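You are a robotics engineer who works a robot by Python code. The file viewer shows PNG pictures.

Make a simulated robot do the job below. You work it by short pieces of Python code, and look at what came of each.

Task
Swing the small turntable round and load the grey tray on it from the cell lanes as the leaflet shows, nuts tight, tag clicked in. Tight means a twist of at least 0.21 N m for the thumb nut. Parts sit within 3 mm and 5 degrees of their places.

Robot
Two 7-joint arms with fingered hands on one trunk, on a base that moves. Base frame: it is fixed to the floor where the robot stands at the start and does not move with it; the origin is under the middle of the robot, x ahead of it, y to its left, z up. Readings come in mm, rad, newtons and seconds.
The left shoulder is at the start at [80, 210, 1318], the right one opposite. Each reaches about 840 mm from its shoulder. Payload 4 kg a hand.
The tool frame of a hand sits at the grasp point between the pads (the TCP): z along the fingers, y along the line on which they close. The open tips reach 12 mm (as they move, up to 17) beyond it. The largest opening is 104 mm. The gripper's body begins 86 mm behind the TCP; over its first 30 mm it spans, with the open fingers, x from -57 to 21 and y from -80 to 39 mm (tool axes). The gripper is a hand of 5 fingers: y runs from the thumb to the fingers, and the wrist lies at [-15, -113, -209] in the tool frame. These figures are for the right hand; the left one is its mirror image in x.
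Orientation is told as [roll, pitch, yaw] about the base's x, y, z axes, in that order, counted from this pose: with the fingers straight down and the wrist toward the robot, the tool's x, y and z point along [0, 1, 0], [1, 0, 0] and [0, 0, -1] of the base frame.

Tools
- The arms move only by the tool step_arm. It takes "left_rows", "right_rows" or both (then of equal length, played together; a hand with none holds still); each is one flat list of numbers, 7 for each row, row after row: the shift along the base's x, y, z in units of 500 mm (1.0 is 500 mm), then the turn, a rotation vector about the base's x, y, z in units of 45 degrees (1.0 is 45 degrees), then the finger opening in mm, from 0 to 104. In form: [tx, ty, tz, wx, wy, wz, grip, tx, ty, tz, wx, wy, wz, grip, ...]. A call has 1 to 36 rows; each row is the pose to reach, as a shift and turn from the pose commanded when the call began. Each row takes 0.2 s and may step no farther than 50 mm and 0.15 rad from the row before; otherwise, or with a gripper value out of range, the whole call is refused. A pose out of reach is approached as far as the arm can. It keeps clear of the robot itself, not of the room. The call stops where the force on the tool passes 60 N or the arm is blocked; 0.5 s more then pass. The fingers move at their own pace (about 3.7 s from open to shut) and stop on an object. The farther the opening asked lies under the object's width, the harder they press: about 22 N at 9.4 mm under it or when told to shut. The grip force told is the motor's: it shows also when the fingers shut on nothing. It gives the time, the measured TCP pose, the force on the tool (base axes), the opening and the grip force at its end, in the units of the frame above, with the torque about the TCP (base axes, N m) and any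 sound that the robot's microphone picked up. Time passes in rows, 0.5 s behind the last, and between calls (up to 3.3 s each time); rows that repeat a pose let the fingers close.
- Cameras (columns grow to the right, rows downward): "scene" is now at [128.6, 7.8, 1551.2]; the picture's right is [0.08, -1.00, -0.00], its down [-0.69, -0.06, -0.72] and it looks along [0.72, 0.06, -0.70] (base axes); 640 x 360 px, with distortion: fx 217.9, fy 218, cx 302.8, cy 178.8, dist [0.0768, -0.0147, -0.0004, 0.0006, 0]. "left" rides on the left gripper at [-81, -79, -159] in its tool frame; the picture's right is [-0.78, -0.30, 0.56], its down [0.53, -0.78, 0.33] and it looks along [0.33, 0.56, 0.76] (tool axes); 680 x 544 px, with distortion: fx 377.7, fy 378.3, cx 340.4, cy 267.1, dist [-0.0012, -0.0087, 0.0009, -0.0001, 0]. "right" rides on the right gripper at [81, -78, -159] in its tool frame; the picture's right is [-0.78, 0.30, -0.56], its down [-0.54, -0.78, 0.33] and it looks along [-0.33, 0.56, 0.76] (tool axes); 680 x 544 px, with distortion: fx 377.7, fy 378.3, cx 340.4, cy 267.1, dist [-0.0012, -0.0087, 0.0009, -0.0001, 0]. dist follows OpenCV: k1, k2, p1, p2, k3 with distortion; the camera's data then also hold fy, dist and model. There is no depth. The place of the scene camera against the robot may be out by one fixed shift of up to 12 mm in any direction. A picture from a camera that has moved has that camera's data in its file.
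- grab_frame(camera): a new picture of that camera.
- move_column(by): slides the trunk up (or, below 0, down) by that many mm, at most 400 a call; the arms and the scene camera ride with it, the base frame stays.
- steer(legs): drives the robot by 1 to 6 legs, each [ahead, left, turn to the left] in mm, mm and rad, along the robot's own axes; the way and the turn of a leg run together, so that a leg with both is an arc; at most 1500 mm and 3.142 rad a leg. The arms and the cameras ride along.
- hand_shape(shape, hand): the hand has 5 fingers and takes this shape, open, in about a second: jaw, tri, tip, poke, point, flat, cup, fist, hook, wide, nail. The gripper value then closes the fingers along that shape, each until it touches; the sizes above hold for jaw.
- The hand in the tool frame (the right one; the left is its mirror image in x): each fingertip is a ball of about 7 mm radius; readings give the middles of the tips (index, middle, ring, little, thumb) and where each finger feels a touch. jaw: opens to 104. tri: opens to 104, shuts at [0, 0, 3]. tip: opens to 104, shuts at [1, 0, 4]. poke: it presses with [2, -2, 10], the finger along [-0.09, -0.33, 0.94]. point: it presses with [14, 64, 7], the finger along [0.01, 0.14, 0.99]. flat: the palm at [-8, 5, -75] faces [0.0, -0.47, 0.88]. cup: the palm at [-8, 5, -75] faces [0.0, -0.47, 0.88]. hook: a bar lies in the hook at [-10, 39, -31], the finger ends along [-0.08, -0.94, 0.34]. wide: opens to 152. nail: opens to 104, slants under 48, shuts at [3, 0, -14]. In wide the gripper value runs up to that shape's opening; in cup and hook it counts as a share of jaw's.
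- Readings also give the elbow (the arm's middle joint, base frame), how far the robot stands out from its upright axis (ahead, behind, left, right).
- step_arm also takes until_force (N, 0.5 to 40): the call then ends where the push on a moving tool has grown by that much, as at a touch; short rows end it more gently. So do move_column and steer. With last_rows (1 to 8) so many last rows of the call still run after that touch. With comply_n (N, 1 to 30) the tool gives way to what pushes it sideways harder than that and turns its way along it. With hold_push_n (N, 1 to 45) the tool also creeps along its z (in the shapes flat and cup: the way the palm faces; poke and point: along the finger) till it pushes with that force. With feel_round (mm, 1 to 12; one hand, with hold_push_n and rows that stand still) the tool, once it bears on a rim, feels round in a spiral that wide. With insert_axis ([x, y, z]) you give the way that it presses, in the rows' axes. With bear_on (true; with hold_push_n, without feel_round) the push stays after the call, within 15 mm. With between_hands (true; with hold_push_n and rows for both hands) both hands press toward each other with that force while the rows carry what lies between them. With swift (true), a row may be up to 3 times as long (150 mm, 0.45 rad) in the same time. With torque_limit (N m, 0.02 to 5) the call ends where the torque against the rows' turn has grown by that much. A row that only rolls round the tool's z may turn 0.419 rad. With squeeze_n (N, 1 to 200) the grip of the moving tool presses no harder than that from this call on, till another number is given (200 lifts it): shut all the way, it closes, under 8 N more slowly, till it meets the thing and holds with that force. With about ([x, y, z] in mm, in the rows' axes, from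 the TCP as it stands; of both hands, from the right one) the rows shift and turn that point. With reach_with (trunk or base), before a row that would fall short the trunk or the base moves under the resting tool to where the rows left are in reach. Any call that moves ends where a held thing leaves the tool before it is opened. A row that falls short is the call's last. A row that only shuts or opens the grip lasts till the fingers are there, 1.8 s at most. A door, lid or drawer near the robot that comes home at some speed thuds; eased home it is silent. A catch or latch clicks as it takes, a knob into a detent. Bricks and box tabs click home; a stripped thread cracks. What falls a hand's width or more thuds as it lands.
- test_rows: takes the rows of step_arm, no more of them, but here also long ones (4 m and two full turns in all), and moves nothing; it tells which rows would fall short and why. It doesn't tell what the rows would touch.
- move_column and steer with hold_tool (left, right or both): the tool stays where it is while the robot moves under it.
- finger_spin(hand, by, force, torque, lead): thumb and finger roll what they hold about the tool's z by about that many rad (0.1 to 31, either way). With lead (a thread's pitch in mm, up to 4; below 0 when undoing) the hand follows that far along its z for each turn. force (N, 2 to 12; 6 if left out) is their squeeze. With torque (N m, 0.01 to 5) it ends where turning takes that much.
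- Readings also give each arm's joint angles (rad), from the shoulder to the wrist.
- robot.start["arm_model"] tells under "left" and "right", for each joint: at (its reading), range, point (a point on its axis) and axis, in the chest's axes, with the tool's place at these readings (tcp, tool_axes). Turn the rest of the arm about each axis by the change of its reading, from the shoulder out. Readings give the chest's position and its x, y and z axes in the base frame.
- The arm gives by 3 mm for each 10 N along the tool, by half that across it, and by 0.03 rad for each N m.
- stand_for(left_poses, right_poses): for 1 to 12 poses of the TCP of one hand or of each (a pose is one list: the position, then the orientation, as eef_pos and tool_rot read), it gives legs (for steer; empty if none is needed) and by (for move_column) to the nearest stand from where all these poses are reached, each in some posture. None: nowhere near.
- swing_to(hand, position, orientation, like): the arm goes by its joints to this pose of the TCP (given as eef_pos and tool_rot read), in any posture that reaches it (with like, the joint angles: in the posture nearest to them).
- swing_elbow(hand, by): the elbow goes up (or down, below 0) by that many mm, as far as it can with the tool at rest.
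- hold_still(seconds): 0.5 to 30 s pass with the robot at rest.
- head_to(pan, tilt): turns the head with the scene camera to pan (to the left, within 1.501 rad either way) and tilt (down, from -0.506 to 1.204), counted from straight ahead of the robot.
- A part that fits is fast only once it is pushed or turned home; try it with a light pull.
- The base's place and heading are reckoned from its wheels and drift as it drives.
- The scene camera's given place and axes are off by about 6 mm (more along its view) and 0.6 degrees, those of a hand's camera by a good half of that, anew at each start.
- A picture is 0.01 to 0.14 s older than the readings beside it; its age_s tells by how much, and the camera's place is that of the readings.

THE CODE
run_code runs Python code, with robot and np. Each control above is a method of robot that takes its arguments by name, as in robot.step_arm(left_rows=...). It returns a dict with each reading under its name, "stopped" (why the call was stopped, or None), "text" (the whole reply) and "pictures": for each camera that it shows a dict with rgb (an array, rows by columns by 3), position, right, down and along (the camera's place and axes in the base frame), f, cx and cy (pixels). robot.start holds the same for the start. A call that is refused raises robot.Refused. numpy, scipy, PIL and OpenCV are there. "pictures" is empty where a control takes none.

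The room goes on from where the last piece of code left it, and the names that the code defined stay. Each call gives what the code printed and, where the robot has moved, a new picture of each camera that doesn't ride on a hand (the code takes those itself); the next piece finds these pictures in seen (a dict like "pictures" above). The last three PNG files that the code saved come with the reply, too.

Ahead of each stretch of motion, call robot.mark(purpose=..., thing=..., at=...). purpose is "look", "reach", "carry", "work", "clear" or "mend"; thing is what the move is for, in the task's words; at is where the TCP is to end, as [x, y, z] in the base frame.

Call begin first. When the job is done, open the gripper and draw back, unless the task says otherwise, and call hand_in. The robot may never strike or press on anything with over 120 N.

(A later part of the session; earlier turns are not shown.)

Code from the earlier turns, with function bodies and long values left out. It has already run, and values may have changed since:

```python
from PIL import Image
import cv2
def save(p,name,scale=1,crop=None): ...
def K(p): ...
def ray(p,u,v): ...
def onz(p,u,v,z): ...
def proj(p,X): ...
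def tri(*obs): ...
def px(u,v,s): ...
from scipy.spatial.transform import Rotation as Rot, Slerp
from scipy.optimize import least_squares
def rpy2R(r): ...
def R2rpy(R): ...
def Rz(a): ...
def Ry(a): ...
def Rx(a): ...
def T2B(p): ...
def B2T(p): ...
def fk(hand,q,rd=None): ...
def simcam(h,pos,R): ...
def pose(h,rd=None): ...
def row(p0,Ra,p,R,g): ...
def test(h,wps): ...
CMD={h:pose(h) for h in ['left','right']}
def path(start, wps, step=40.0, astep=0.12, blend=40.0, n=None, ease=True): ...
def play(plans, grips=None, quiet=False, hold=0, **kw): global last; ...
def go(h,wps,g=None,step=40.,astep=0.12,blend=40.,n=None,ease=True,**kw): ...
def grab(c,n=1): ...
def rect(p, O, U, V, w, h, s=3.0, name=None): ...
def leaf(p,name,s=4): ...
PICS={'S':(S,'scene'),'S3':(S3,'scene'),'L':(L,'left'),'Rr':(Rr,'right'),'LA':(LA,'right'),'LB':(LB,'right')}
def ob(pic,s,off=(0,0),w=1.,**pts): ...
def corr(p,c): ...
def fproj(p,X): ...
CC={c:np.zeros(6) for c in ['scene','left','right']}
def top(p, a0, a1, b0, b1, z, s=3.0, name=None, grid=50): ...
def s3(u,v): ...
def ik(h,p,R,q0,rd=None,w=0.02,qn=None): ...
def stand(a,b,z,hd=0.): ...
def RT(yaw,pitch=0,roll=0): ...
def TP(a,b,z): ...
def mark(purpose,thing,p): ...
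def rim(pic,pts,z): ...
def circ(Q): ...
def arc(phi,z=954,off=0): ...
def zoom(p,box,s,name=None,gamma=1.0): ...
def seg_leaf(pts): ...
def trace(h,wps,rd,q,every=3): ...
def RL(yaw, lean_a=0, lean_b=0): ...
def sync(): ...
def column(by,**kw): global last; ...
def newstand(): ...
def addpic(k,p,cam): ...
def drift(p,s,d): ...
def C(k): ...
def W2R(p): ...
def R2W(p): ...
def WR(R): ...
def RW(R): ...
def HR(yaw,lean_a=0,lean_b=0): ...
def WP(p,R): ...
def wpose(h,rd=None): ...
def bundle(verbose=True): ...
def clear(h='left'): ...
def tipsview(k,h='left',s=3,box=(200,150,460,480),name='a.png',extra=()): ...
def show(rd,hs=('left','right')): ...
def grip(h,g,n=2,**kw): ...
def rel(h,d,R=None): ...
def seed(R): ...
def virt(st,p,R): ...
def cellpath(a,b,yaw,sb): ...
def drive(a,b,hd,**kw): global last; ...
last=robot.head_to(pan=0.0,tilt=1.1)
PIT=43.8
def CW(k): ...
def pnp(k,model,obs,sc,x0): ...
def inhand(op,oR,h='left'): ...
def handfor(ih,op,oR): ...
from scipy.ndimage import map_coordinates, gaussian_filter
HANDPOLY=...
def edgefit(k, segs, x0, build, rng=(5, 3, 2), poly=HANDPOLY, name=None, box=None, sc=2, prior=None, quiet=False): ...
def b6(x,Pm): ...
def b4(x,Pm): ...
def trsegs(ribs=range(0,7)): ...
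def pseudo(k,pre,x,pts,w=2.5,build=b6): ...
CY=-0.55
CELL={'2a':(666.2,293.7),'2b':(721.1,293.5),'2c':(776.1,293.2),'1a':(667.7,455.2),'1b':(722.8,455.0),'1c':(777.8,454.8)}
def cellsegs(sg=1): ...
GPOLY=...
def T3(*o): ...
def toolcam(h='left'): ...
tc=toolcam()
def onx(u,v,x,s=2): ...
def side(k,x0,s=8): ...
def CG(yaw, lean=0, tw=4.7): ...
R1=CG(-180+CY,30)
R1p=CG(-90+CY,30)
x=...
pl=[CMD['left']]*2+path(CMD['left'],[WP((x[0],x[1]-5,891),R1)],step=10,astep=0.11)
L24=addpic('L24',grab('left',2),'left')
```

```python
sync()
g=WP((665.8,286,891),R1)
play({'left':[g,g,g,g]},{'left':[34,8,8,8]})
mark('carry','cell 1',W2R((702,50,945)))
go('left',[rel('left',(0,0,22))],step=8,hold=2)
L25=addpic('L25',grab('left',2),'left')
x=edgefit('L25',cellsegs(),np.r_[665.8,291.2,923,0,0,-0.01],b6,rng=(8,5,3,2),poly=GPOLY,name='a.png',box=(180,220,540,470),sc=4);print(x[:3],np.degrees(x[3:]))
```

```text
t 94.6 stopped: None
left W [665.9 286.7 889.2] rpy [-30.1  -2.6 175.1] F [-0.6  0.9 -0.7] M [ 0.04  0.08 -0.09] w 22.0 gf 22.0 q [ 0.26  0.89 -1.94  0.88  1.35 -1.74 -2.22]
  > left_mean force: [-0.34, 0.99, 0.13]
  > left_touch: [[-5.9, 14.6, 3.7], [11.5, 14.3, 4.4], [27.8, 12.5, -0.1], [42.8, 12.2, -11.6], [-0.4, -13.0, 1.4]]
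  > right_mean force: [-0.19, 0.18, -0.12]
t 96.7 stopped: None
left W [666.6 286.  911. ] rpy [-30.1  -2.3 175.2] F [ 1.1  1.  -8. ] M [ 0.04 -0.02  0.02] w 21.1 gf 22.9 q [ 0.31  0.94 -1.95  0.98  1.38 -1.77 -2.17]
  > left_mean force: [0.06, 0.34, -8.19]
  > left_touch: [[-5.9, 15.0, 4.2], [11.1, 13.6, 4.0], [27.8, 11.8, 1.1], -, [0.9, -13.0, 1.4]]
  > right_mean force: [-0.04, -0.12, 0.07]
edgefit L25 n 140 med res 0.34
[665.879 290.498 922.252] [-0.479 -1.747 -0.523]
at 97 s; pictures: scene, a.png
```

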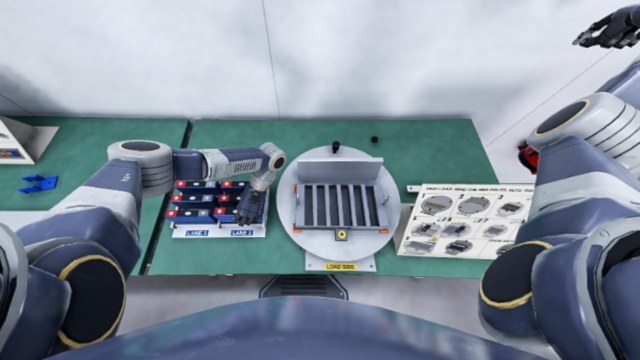

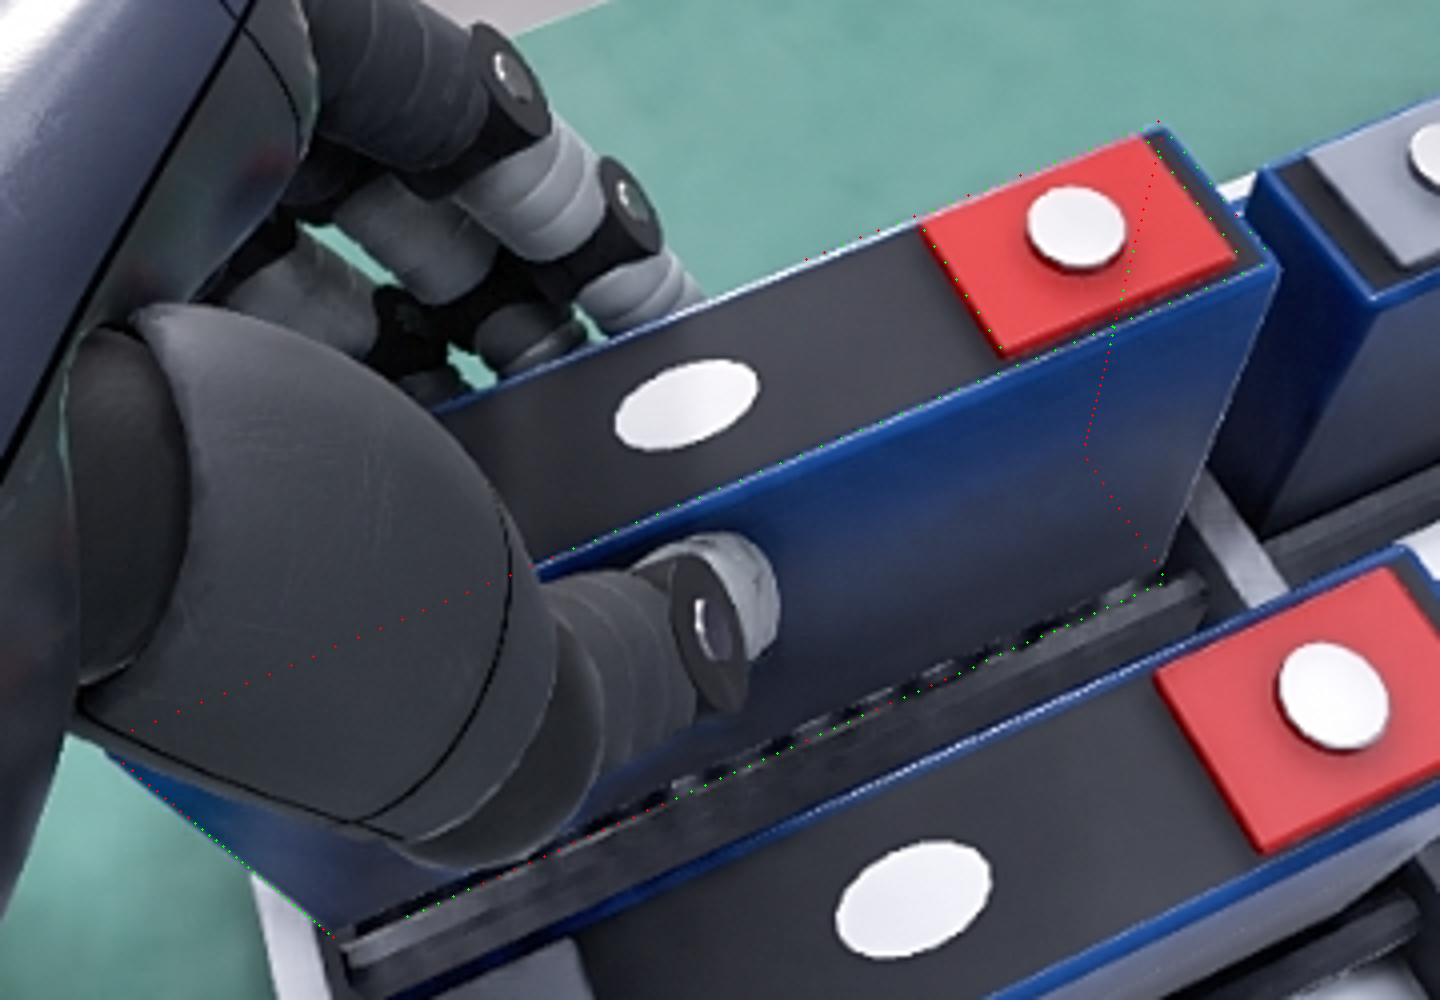

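```python
xt=edgefit('L18',trsegs(),[696.6,-60,857,-0.01],b4,rng=(3,2,1.5));print(xt[:3],np.degrees(xt[3:]))
TRAY=xt.copy()
def slot(i,dz=0,redfront=True):
    p=b4(TRAY,np.array([[0,(3.5-i)*PIT,97.+dz]]))[0]
    return p,Rz(TRAY[3]+(np.pi/2 if redfront else -np.pi/2))
IH=inhand(x[:3],Rot.from_rotvec(x[3:]).as_matrix())
sync()
g1=handfor(IH,*slot(1,140));g2=handfor(IH,*slot(1,62))
print(g1[0],g2[0])
go('left',[WP((665,286,1000),R1),WP((668,270,1050),R1),WP((690,160,1085),CG(-130,30)),WP(g1[0]+[0,-4,0],g1[1]),WP(*g2)],step=32,astep=0.11,blend=25)
L26=addpic('L26',grab('left',2),'left');save(L26,'l.png',2)
```

```text
edgefit L18 n 544 med res 0.1
[696.648 -60.041 857.881] [-0.593]
[ 702.16    49.825 1083.574] [ 702.16    49.825 1005.574]
t 102.3 stopped: None
left W [ 702.1   48.3 1009. ] rpy [-30.2  -3.8 -95. ] F [-0.2  0.3 -8. ] M [-0.01 -0.05 -0.06] w 20.3 gf 22.1 q [ 0.34  1.1  -1.8   1.07  2.19 -1.15 -1.04]
  > left_touch: [[-5.1, 13.5, 3.7], [11.5, 12.9, 4.2], [26.8, 11.4, 0.2], [42.4, 10.0, -12.7], [1.2, -12.8, 2.4]]
at 102 s; pictures: scene, l.png
```

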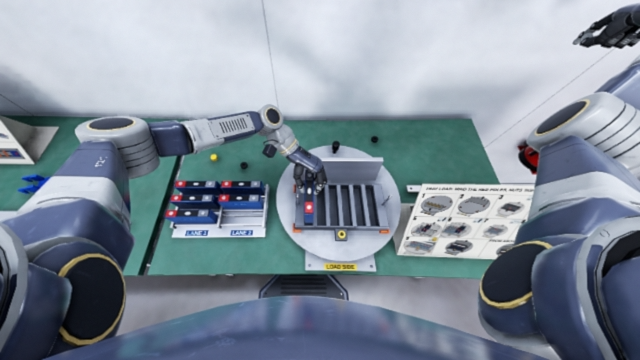

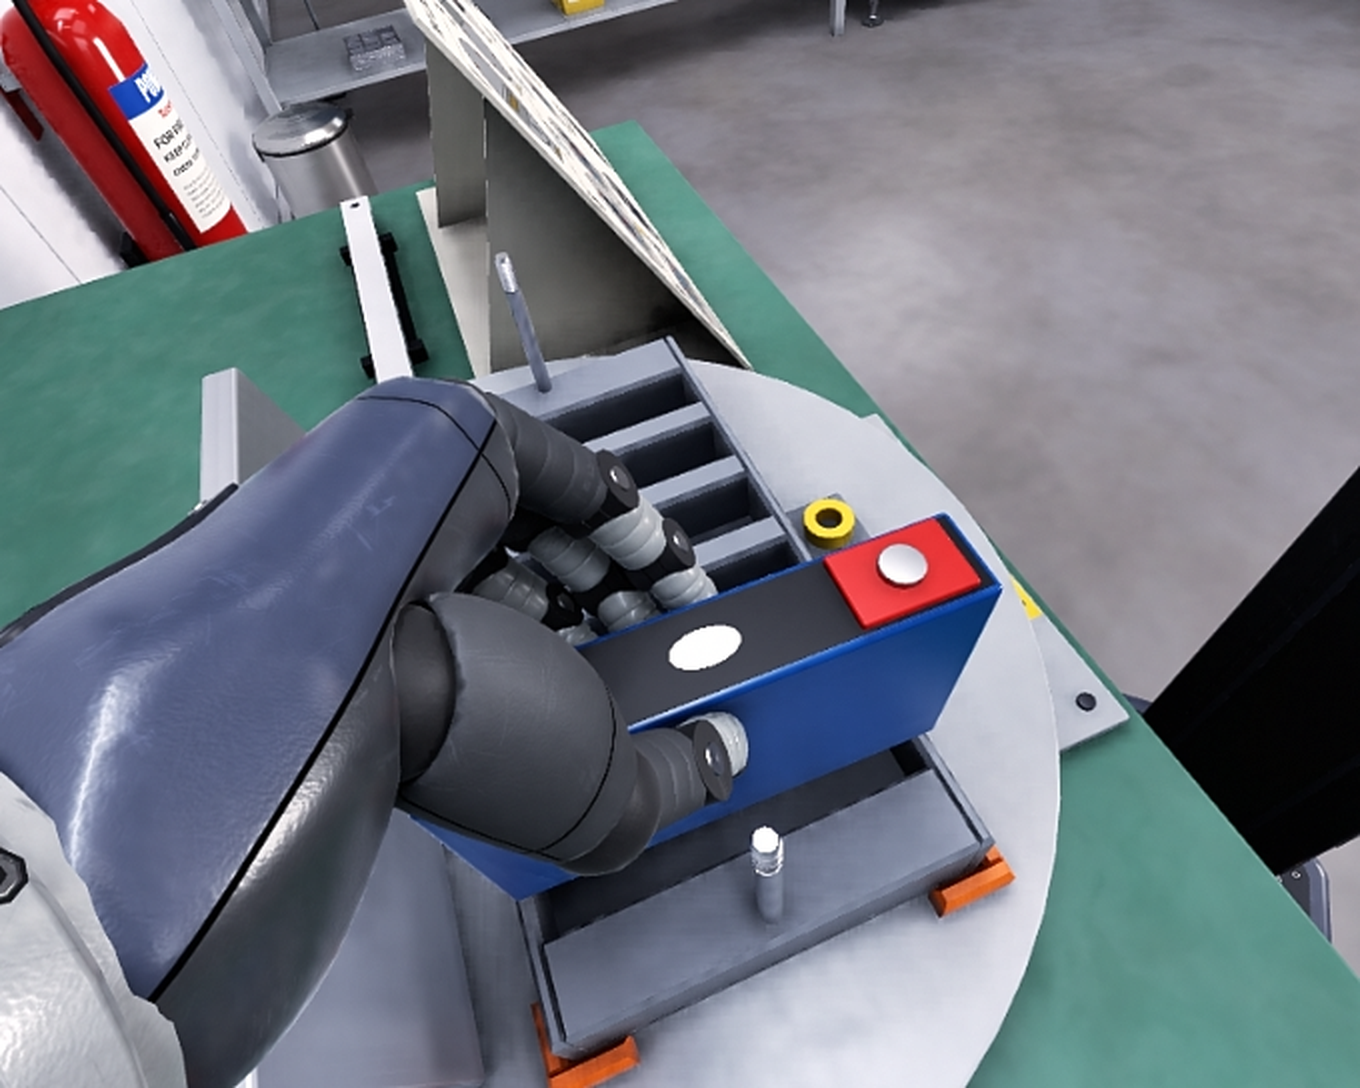

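```python
def boxsil(camp,hx,hy,z0,z1,r=1.5):
    lo=np.array([-hx+r,-hy+r,z0+r]);hi=np.array([hx-r,hy-r,z1-r]);out=[]
    for ax in range(3):
        o=[i for i in range(3) if i!=ax]
        for s0 in (0,1):
            for s1 in (0,1):
                A=lo.copy();A[o[0]]=(lo,hi)[s0][o[0]];A[o[1]]=(lo,hi)[s1][o[1]];B=A.copy();B[ax]=hi[ax]
                v0=(camp[o[0]]-A[o[0]])*(2*s0-1)>0;v1=(camp[o[1]]-A[o[1]])*(2*s1-1)>0
                if v0!=v1:
                    n=np.cross(B-A,A-camp);n/=np.linalg.norm(n);d=np.zeros(3);d[o[0]]=2*s0-1;d[o[1]]=2*s1-1
                    n*=np.sign(n@d);out.append((A+r*n,B+r*n,0))
    return out
def ell(c,rx,ry,n=10): 
    t=np.linspace(0,2*np.pi,n+1);k=1/np.cos(np.pi/n)**.75;P_=np.c_[c[0]+k*rx*np.cos(t),c[1]+k*ry*np.sin(t),np.full(n+1,c[2])];return [(P_[i],P_[i+1],0) for i in range(n)]
HL,HW,CH=73.0,13.2,93.
def cellfit(k,p0,Ra,name='a.png',box=(180,220,540,470),held=True,rng=(7,4,3,2),fitH=False,poly=None):
    camp=Ra.T@(CW(k)['position']-p0)
    sg=boxsil(camp,HW,HL,-CH,0)+ell((0,0,0.2),5.2,9)
    for s_ in (1,-1):
        sg+=ell((0,s_*51.8,4.5),5.7,5.7,8)
    hp,hR=wpose('left');ft=np.array(last['left_fingertips']);mid=hp+hR@((ft[4]+ft[0]*.65+ft[1]*.35)/2)
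    def bld(x,Pm):
        if fitH: Pm=Pm.copy();Pm[Pm[:,2]<-2,2]*=x[6]/CH
        return Rot.from_rotvec(x[3:6]).apply(Pm@Ra.T)+x[:3]
    def pr(x): return np.array([(Rot.from_rotvec(x[3:6]).apply(Ra[:,0])@(mid-x[:3]))/3 if held else (x[2]-p0[2])/2])
    x=edgefit(k,sg,np.r_[p0,0,0,0,[CH] if fitH else []],bld,rng=rng,poly=GPOLY if poly is None else poly,name=name,box=box,sc=3,prior=pr)
    R=Rot.from_rotvec(x[3:6]).as_matrix()@Ra
    print('cell',x[:3].round(1),'d rot',np.degrees(x[3:6]).round(2),x[6:],'grip off',(pr(x)*3).round(2))
    return x[:3],R
def predicted(ih):
    hp,hR=wpose('left');return hp+hR@ih[0],hR@ih[1]
cp,cR=cellfit('L26',*predicted(IH),fitH=True)
def cellpoly(k,cp,cR):
    V=np.array([[a*(HW+1),b*(HL+1),c] for a in(-1,1) for b in (-1,1) for c in (-CH-1,3)]);return cv2.convexHull(fproj(CW(k),V@cR.T+cp).astype(np.int32))[:,0]
xt=edgefit('L26',trsegs(),TRAY,b4,rng=(4,2,1.5),poly=[GPOLY,cellpoly('L26',cp,cR)]);print(xt[:3],np.degrees(xt[3:]))
print(slot(1,62)[0])
```

```text
edgefit L26 n 166 med res 0.12
cell [ 696.1   48.5 1016.7] d rot [-2.18 -0.89 -0.88] [90.475] grip off [0.24]
edgefit L26 n 204 med res 0.1
[697.327 -61.072 858.015] [-0.459]
[ 697.782   49.453 1016.881]
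at 102 s; pictures: a.png
```

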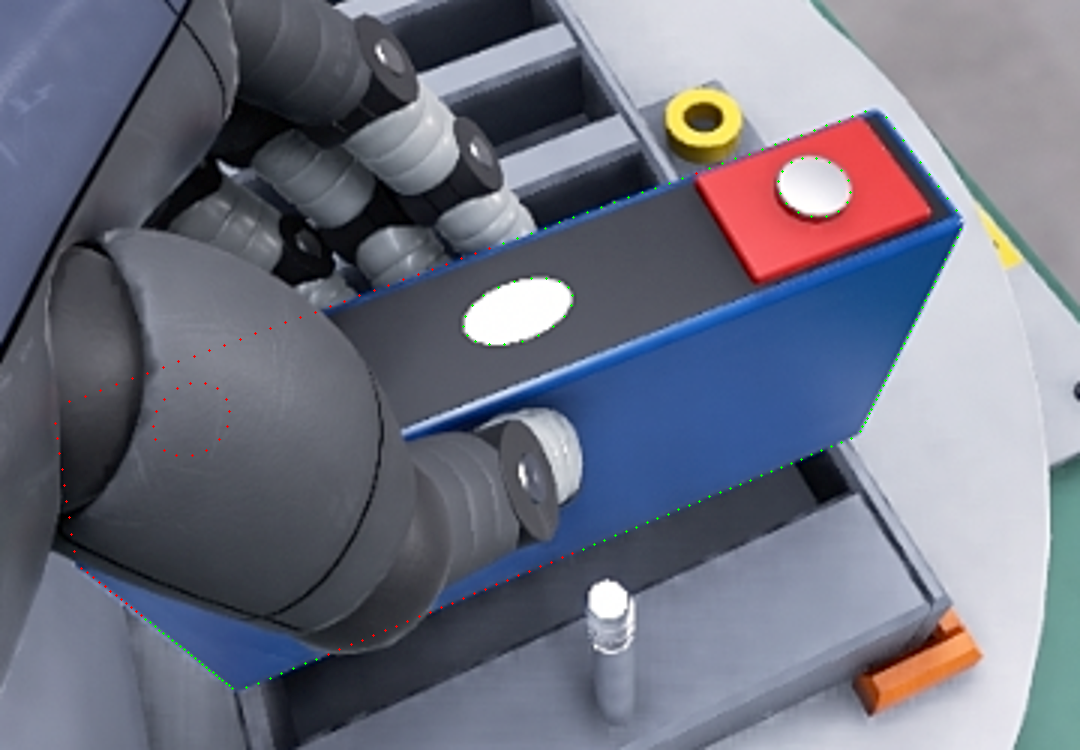

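```python
CH=90.5;TRAY=xt.copy();SEAT=95.
def slot(i,dz=0,redfront=True):
    p=b4(TRAY,np.array([[0,(3.5-i)*PIT,SEAT+dz]]))[0]
    return p,Rz(TRAY[3]+(np.pi/2 if redfront else -np.pi/2))
IH=inhand(cp,cR);sync()
go('left',[WP(*handfor(IH,*slot(1,44)))],step=8,astep=0.03)
def cellerr(i,rf=True):
    p,R=predicted(IH);sp,sR=slot(i,0,rf);print('top off',(p-sp).round(1),'bottom off',(p+R@[0,0,-CH]-sp+[0,0,CH]).round(1),'rot',np.degrees(Rot.from_matrix(R@sR.T).as_rotvec()).round(2))
cellerr(1)
sync()
go('left',[WP(*handfor(IH,*slot(1,40))),WP(*handfor(IH,*slot(1,-5)))],step=4,blend=1,ease=False,until_force=9)
cellerr(1)
L27=addpic('L27',grab('left',2),'left');save(L27,'l.png',1.5)
```

```text
t 103.6 stopped: None
left W [704.3  50.7 987.6] rpy [-31.8  -2.5 -93.7] F [ 0.6  0.4 -8.1] M [ 0.01 -0.06 -0.02] w 20.3 gf 22.1 q [ 0.3   1.08 -1.82  0.99  2.21 -1.15 -1.07]
  > left_touch: [[-6.8, 14.1, 3.7], [10.7, 12.3, 3.4], [27.1, 11.8, -0.5], [42.2, 10.2, -12.4], [0.2, -11.8, 2.2]]
top off [ 0.3  2.1 42.4] bottom off [-0.1  1.4 42.4] rot [-0.43  0.28  0.1 ]
t 107.1 stopped: stopped in row 13 (left hand): the force on the tool changed by as much as was asked; the commanded pose now lies on the row's line, as far along as the tool got
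left W [703.7  48.1 943.5] rpy [-31.3  -1.8 -93.7] F [ 0.3  0.1 -5.5] M [-0.02  0.   -0.08] w 20.7 gf 22.4 q [ 0.23  0.99 -1.79  0.84  2.18 -1.15 -1.15]
  > left_touch: [[-6.7, 13.1, 3.8], [10.6, 12.9, 2.8], [27.5, 12.2, 0.4], [42.5, 10.5, -11.8], [0.8, -12.8, 2.8]]
  > stopped in row 13 (left hand): the force on the tool changed by as much as was asked; the commanded pose now lies on the row's line, as far along as the tool got
top off [-0.3 -0.5 -1.7] bottom off [ 0.  -0.2 -1.7] rot [ 0.23 -0.22  0.06]
at 107 s; pictures: scene, l.png
```

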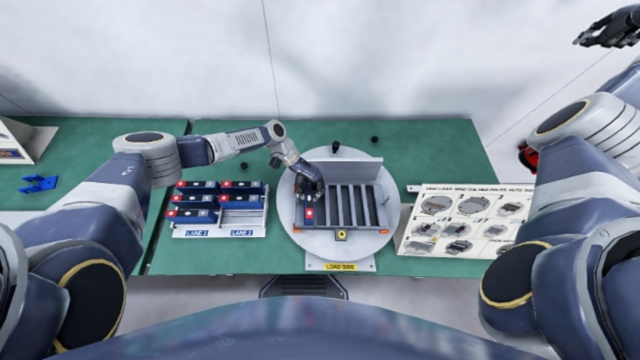

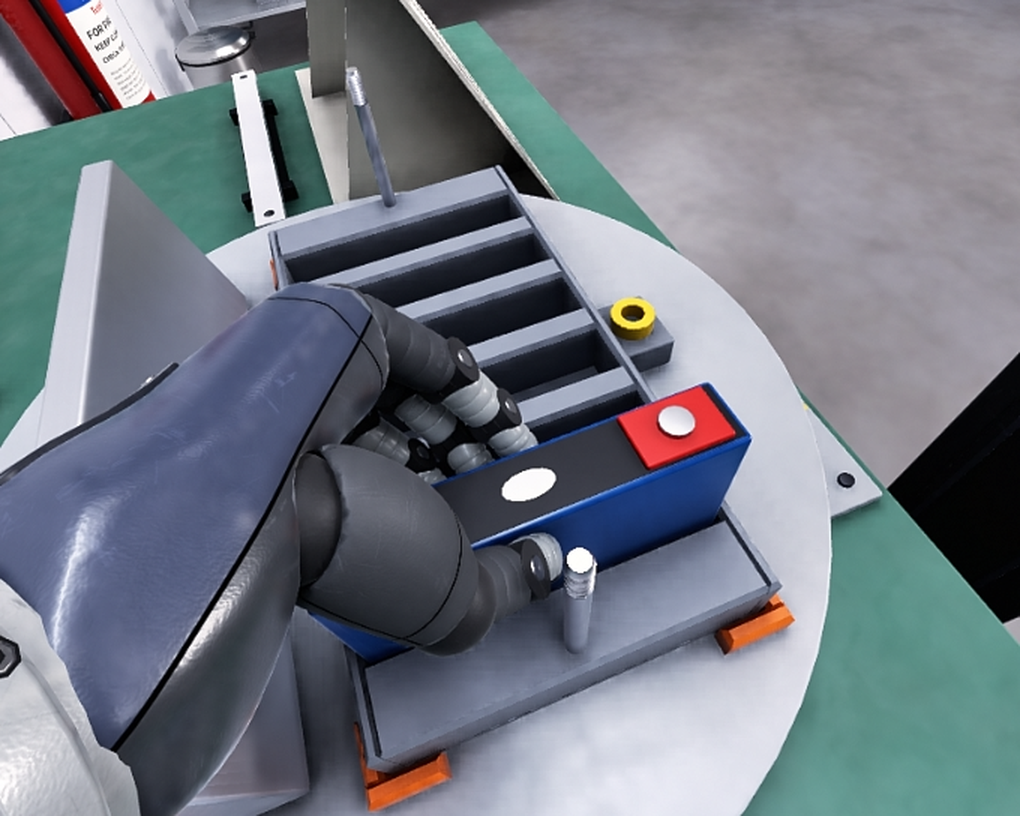

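```python
SEAT=93.4
mark('clear','cell 1',W2R((715,50,1020)))
p=rel('left',(0,0,-1));play({'left':[p,p,p]},{'left':[8,33,33]},quiet=True);sync()
mark('reach','cell (lane 2, middle)',W2R((721,293.5,896)))
a,b=CELL['2b'];Rg=CG(-180+CY,0)
wps=[WP((718,48,975),RW(CMD['left'][1])),WP((722,52,1025),CG(-95,25)),WP((715,180,1030),CG(-140,5)),WP((a,b,975),Rg),WP((a,b,925),Rg)]
print(test('left',wps+[WP((a,b,895),Rg)]).split('\n')[0])
go('left',wps,g=35,step=36,blend=22)
L28=addpic('L28',grab('left',2),'left')
cp,cR=cellfit('L28',np.array([a,b,901]),Rz(np.radians(CY)),held=False,poly=HANDPOLY,rng=(4,3,2))
```

```text
every row is in reach
t 112.8 stopped: None
left W [717.6 294.6 924.2] rpy [  0.1   0.1 174.5] F [-0.6  0.   0.1] M [0.03 0.02 0.  ] w 35.2 gf 0.0 q [ 0.54  1.14 -2.05  1.02  1.72 -1.53 -2.7 ]
edgefit L28 n 165 med res 0.13
cell [718.4 294.  901. ] d rot [ 0.43 -1.25 -0.2 ] [] grip off [0.06]
at 113 s; pictures: scene, a.png
```

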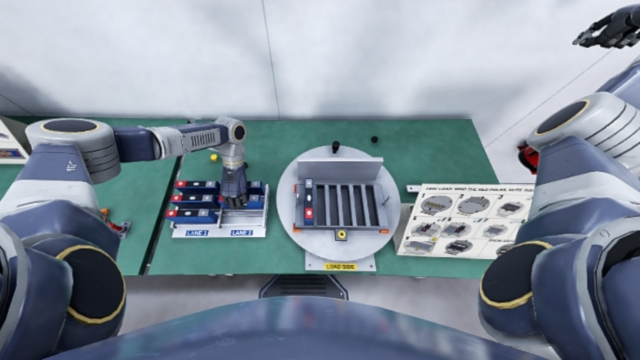

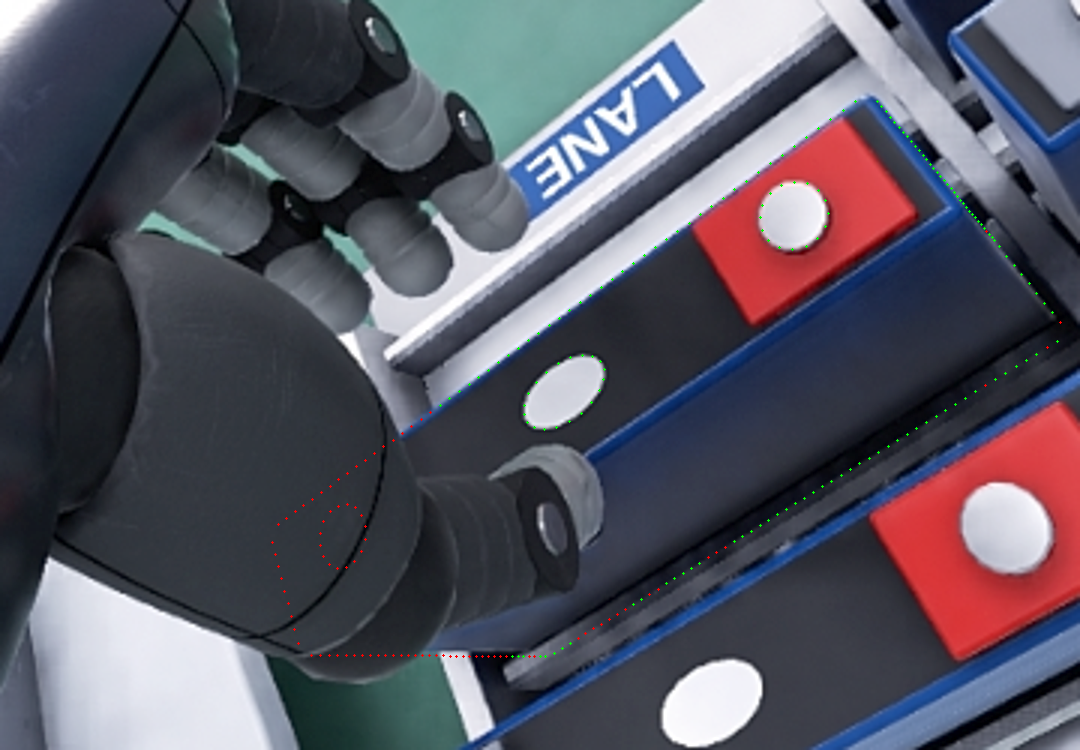

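```python
def pick(cp,cR,Rg,n,d=8.5,o=0.,gopen=None):
    global IH
    sync();xh=Rg[:,0].copy();xh[2]=0;xh/=np.linalg.norm(xh)
    t=np.array([cp[0],cp[1],901-d+3.4])+o*xh
    go('left',[WP(t+[0,0,15],Rg),WP(t,Rg)],step=8,blend=6,quiet=True)
    print('at',(wpose('left')[0]-t).round(1),last['left_wrist_force'])
    grip('left',8,3)
    IH=inhand(np.array([cp[0],cp[1],901]),Rz(np.radians(CY)))
    mark('carry','cell %d'%n,W2R(slot(n)[0]))
    go('left',[rel('left',(0,0,42))],step=12)
    k='Lp%d'%n;addpic(k,grab('left',2),'left')
    p,R=cellfit(k,*predicted(IH));IH=inhand(p,R);print('in hand',IH[0].round(1))
pick(cp,cR,Rg,2)
```

```text
at [ 1.  -0.4  0.4] [0.0, 0.0, 1.0]
t 115.7 stopped: None
left W [719.9 293.7 896.2] rpy [ -0.1   0.1 174.8] F [ 1.9 -0.  -0.1] M [-0.01 -0.   -0.06] w 21.5 gf 22.3 q [ 0.5   1.08 -2.04  0.91  1.7  -1.5  -2.74]
  > left_mean force: [0.55, -0.27, 0.32]
  > left_touch: [[-5.7, 14.9, 4.2], [10.1, 11.4, 3.2], [27.5, 10.7, -0.8], -, [-0.3, -13.7, 3.4]]
  > right_mean force: [-0.08, -0.1, -0.14]
t 117.9 stopped: None
left W [720.9 292.7 938.1] rpy [ -0.1   0.1 174.9] F [ 0.2 -0.  -8.6] M [0.   0.02 0.01] w 20.6 gf 22.5 q [ 0.55  1.17 -2.03  1.06  1.73 -1.56 -2.67]
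  > left_touch: [[-6.3, 14.0, 5.1], [11.1, 11.8, 2.9], [27.6, 10.6, -0.5], -, [0.3, -13.7, 3.2]]
edgefit Lp2 n 181 med res 0.5
cell [721.1 292.4 945.1] d rot [0.06 0.16 1.05] [] grip off [0.54]
in hand [ 0.3 -0.2 -7. ]
at 118 s; pictures: scene, a.png
```

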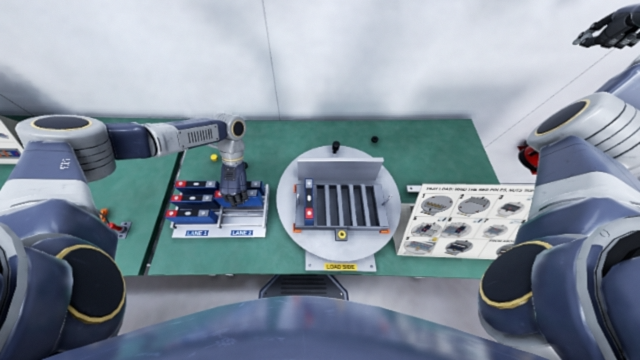

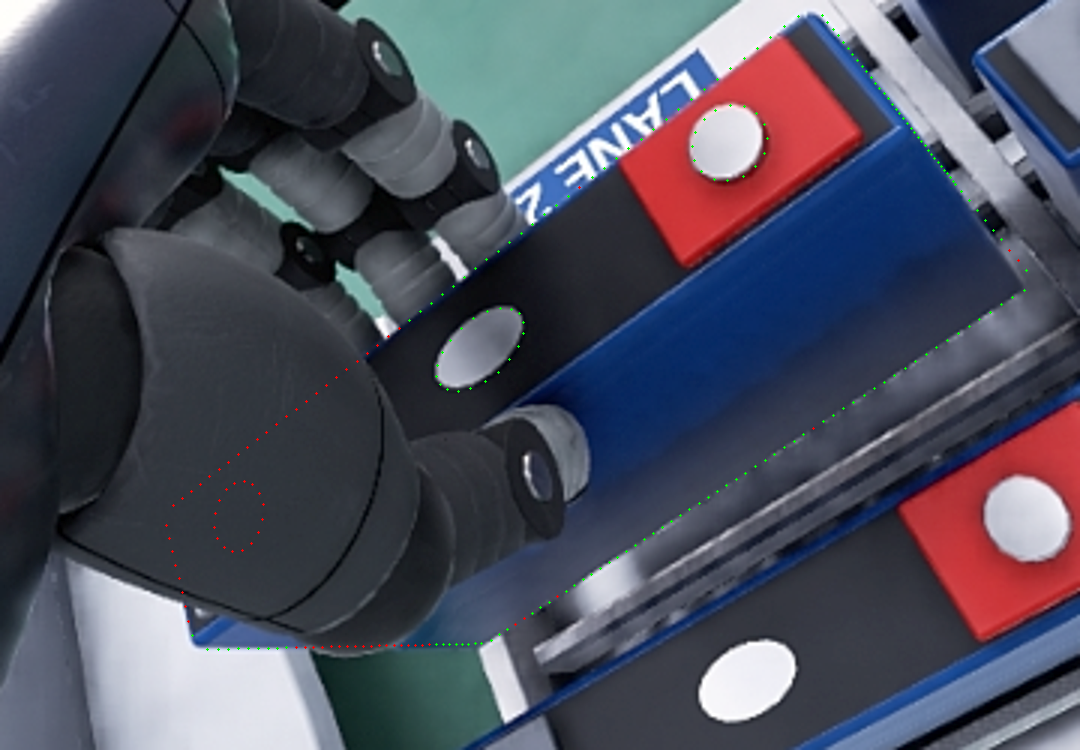

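```python
def carry(n,rf,yaw0,zc=1085):
    sync();hp,hR=wpose('left')
    g1=handfor(IH,*slot(n,135,rf));g2=handfor(IH,*slot(n,56,rf));g15=handfor(IH,*slot(n,90,rf))
    wps=[WP((hp[0],hp[1],1005),hR),WP((hp[0]-8,hp[1]-25,1045),hR),WP((697,175,zc),CG(-90+(yaw0+90)*0.4)),WP((697,max(g1[0][1]+8,-20) if n<3 else g1[0][1]+25,zc if n<3 else 1075),g1[1]),WP(*g15),WP(*g2)]
    print(test('left',wps).split('\n')[0])
    go('left',wps,step=32,astep=0.11,blend=22)
def align(n,rf):
    global IH,TRAY
    k='Lh%d'%n;addpic(k,grab('left',2),'left')
    p,R=cellfit(k,*predicted(IH),box=(160,130,600,520));IH=inhand(p,R);print('in hand',IH[0].round(1))
    polys=[GPOLY,cellpoly(k,p,R)]+[cellpoly(k,*slot(i)) for i in range(1,n)]
    xt=edgefit(k,trsegs(),TRAY,b4,rng=(4,2,1.5),poly=polys,name='b.png',prior=lambda x:np.array([(x[2]-858)/5,(x[3]+.009)/.02,(x[0]-697.3)/30]));print('tray',xt[:3],np.degrees(xt[3:]))
    return xt
carry(2,True,-180)
xt=align(2,True)
```

```text
every row is in reach
t 122.8 stopped: None
left W [697.    3.7 999. ] rpy [ -0.1   0.5 -96.3] F [ 0.4 -1.  -8.9] M [-0.03 -0.03  0.01] w 19.8 gf 22.2 q [ 0.34  1.21 -1.98  1.52  1.58 -0.59 -0.61]
  > left_touch: [[-7.6, 13.9, 3.5], [10.7, 12.9, 2.6], [27.1, 10.7, -0.3], -, [1.3, -14.1, 3.2]]
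edgefit Lh2 n 121 med res 0.27
cell [ 696.3    3.6 1007.9] d rot [ 2.9  -2.08 -1.63] [] grip off [0.19]
in hand [-0.6  0.1 -8.9]
edgefit Lh2 n 207 med res 0.1
tray [696.592 -60.586 858.025] [-0.64]
at 123 s; pictures: scene, a.png, b.png
```

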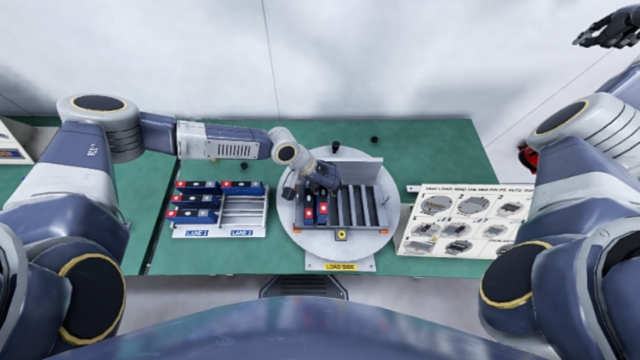

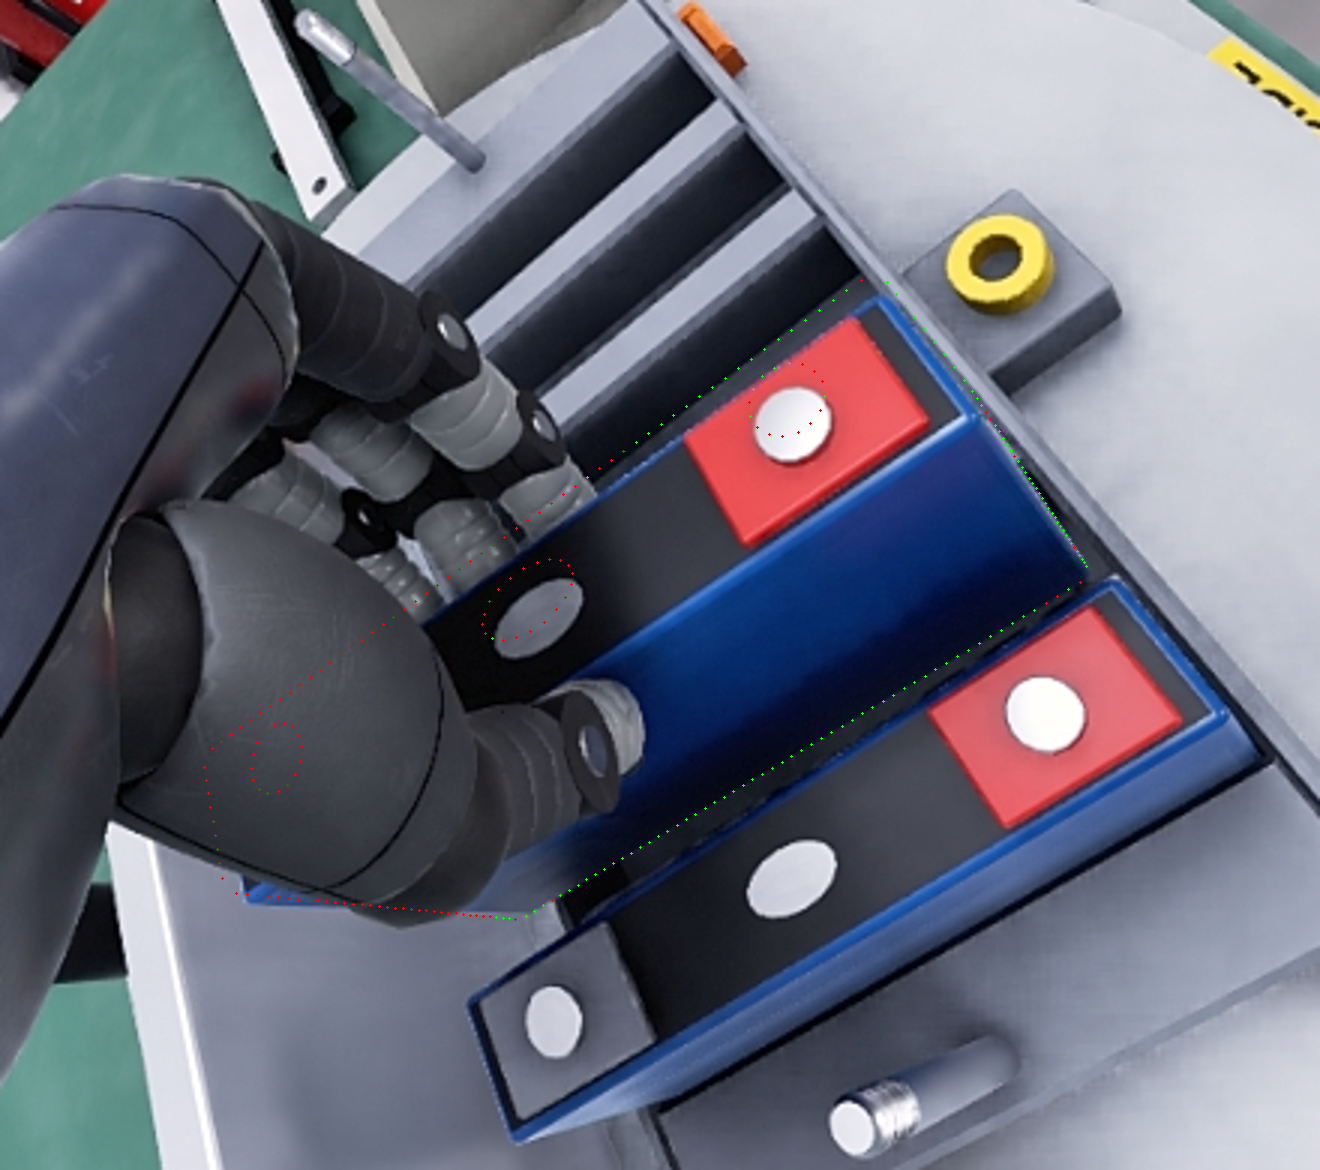

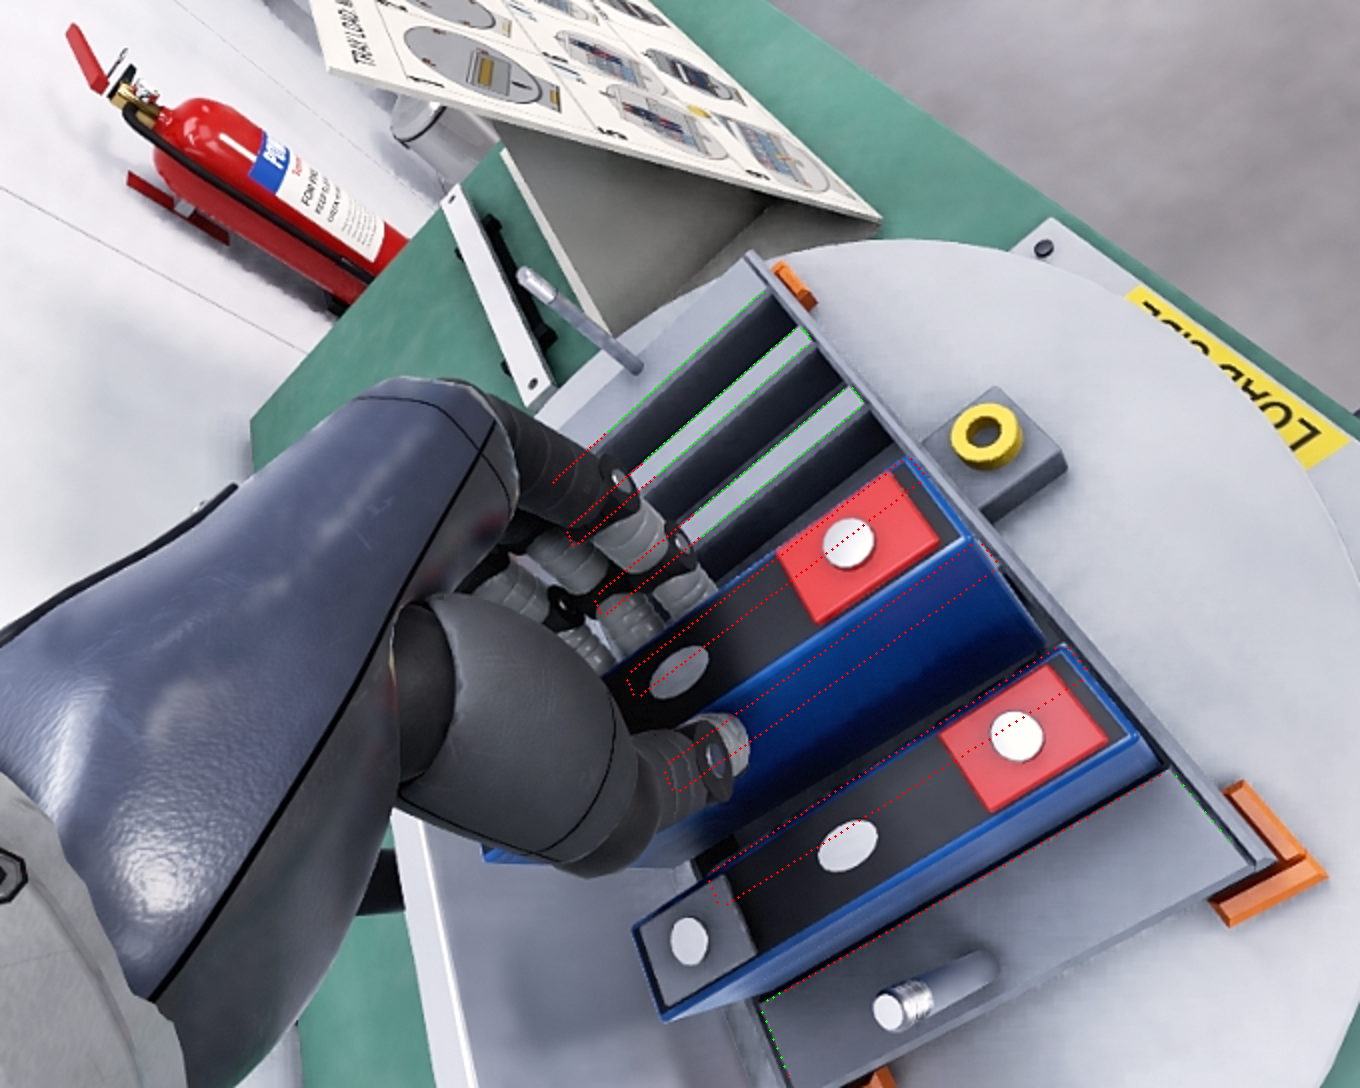

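```python
import inspect
def edgefit(k,segs,x0,build,rng=(5,3,2),poly=HANDPOLY,name=None,box=None,sc=2,prior=None,quiet=False,fs=0.7):
    c=CW(k);I=gaussian_filter(np.sqrt(PICS[k][0]['rgb'].astype(float)+4),(0.6,0.6,0));x=np.array(x0,float)
    Pm=[];Pd=[];pol=[]
    for A,B,s in segs:
        A=np.array(A,float);B=np.array(B,float);n=max(2,int(np.linalg.norm(B-A)/2.5));s=np.array(s,float) if np.ndim(s) else np.full(3,s/3)
        for t in (np.arange(n)+.5)/n: Pm.append(A+(B-A)*t);Pd.append(A+(B-A)*t+(B-A)/np.linalg.norm(B-A)*.3);pol.append(s)
    Pm=np.array(Pm);Pd=np.array(Pd);pol=np.array(pol);anyp=abs(pol).sum(1)==0
    mask=np.ones(I.shape[:2],np.uint8)
    if poly is not None:
        for pp in (poly if isinstance(poly,list) else [poly]): cv2.fillPoly(mask,[np.array(pp,np.int32)],0)
    for r in rng:
        uv=fproj(c,build(x,Pm));d=fproj(c,build(x,Pd))-uv;d/=np.linalg.norm(d,axis=1)[:,None];nn=np.c_[d[:,1],-d[:,0]]
        ok=(uv[:,0]>6)&(uv[:,0]<I.shape[1]-7)&(uv[:,1]>6)&(uv[:,1]<I.shape[0]-7)
        ok[ok]&=mask[uv[ok,1].astype(int),uv[ok,0].astype(int)]>0
        ts=np.arange(-r,r+.01,.1);Q=uv[:,None]+ts[None,:,None]*nn[:,None]
        G=np.stack([map_coordinates(I[...,ch],[Q[...,1]+.5*nn[:,None,1],Q[...,0]+.5*nn[:,None,0]],order=2,mode='nearest')-map_coordinates(I[...,ch],[Q[...,1]-.5*nn[:,None,1],Q[...,0]-.5*nn[:,None,0]],order=2,mode='nearest') for ch in range(3)],-1)
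        g=np.where(anyp[:,None],np.linalg.norm(G,axis=2)/1.7,(G*pol[:,None]).sum(2))
        j=g.argmax(1);ok&=(g.max(1)>.15)&(j>0)&(j<len(ts)-1);E=uv+ts[j][:,None]*nn
        def f(x):
            rr=((fproj(c,build(x,Pm[ok]))-E[ok])*nn[ok]).sum(1)
            return rr if prior is None else np.r_[rr,np.tile(prior(x),40)]
        s=least_squares(f,x,loss='cauchy',f_scale=max(fs,r/3),x_scale='jac');x=s.x
    if not quiet: print('edgefit',k,'n',ok.sum(),'med res',np.median(abs(s.fun[:ok.sum()])).round(2))
    if name:
        box=box or (0,0,I.shape[1],I.shape[0]);im=zoom(PICS[k][0],box,sc,None,.8).copy()
        for u,o in zip(fproj(c,build(x,Pm)),ok):
            if abs(u).max()<5000: cv2.circle(im,(int((u[0]-box[0]+.5)*sc),int((u[1]-box[1]+.5)*sc)),1,(0,255,0) if o else (255,0,0),-1)
        Image.fromarray(im).save(name)
    return x
def orient(segs,k,p0,Ra,centre,w):
    c=CW(k);out=[];cu=fproj(c,p0+Ra@np.array(centre,float))[0]
    for A,B,_ in segs:
        a,b=fproj(c,np.array([p0+Ra@A,p0+Ra@B]));d=b-a;nn=np.array([d[1],-d[0]])
        out.append((A,B,np.array(w)*np.sign(nn@(cu-a))))
    return out
def cellfit(k,p0,Ra,name='a.png',box=(200,215,540,455),held=True,rng=(8,6,4,2),free=False,poly=None):
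    camp=Ra.T@(CW(k)['position']-p0)
    sg=boxsil(camp,HW,HL,-CH,0)
    if not held: sg=[s for s in sg if max(s[0][2],s[1][2])>-50]
    sg=orient(sg,k,p0,Ra,(0,0,-45),(-.8,-.2,.8))+orient(ell((0,0,0.2),5.1,9),k,p0,Ra,(0,0,0),(.33,.33,.33))
    for s_ in (1,-1): sg+=orient(ell((0,s_*51.8,4.5),5.7,5.7,8),k,p0,Ra,(0,s_*51.8,4.5),(0,.5,.5))
    hp,hR=wpose('left');ft=np.array(last['left_fingertips']);mid=hp+hR@((ft[4]+ft[0]*.65+ft[1]*.35)/2)
    def bld(x,Pm):
        if free:
            Pm=Pm.copy();Pm[Pm[:,2]<-2,2]*=x[6]/CH;Pm[abs(Pm[:,1])>65,1]*=x[7]/HL
        return Rot.from_rotvec(x[3:6]).apply(Pm@Ra.T)+x[:3]
    def pr(x): return np.array([(Rot.from_rotvec(x[3:6]).apply(Ra[:,0])@(mid-x[:3]))/3]) if held else np.array([(x[2]-p0[2])/2,x[3]*100,x[4]*100])
    x=edgefit(k,sg,np.r_[p0,0,0,0,[CH,HL] if free else []],bld,rng=rng,poly=GPOLY if poly is None else poly,name=name,box=box,sc=3,prior=pr)
    R=Rot.from_rotvec(x[3:6]).as_matrix()@Ra
    print('cell',x[:3].round(1),'d rot',np.degrees(x[3:6]).round(2),x[6:],'grip off',(pr(x)*3).round(2))
    return x[:3],R
GPOLY=np.array([(0,305),(112,235),(185,183),(225,183),(310,220),(350,260),(360,295),(303,338),(322,360),(360,350),(380,365),(375,400),(330,425),(310,442),(280,438),(205,408),(160,485),(100,544),(0,544)],np.int32)
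p0,Ra=slot(2,55)
p,R=cellfit('Lh2',p0,Ra,free=True)
p,R=cellfit('Lh2',p0,Ra);IH=inhand(p,R);print(IH[0])
cellfit('Lh2',*slot(1),held=False,name='b.png',box=(290,300,620,530),rng=(5,3,2));print(slot(1)[0])
```

```text
edgefit Lh2 n 159 med res 0.18
cell [ 698.3    4.6 1002.8] d rot [ 0.94 -1.59 -1.88] [93.242 73.603] grip off [-0.3]
edgefit Lh2 n 159 med res 0.21
cell [ 697.9    5.1 1003.6] d rot [ 1.27 -1.37 -2.  ] [] grip off [-0.85]
[ 0.725 -1.464 -4.638]
edgefit Lh2 n 166 med res 0.39
cell [698.4  48.4 954. ] d rot [ 0.03 -0.03  0.15] [] grip off [ 3.87  0.14 -0.15]
[698.204  48.424 951.415]
at 123 s; pictures: a.png, b.png
```

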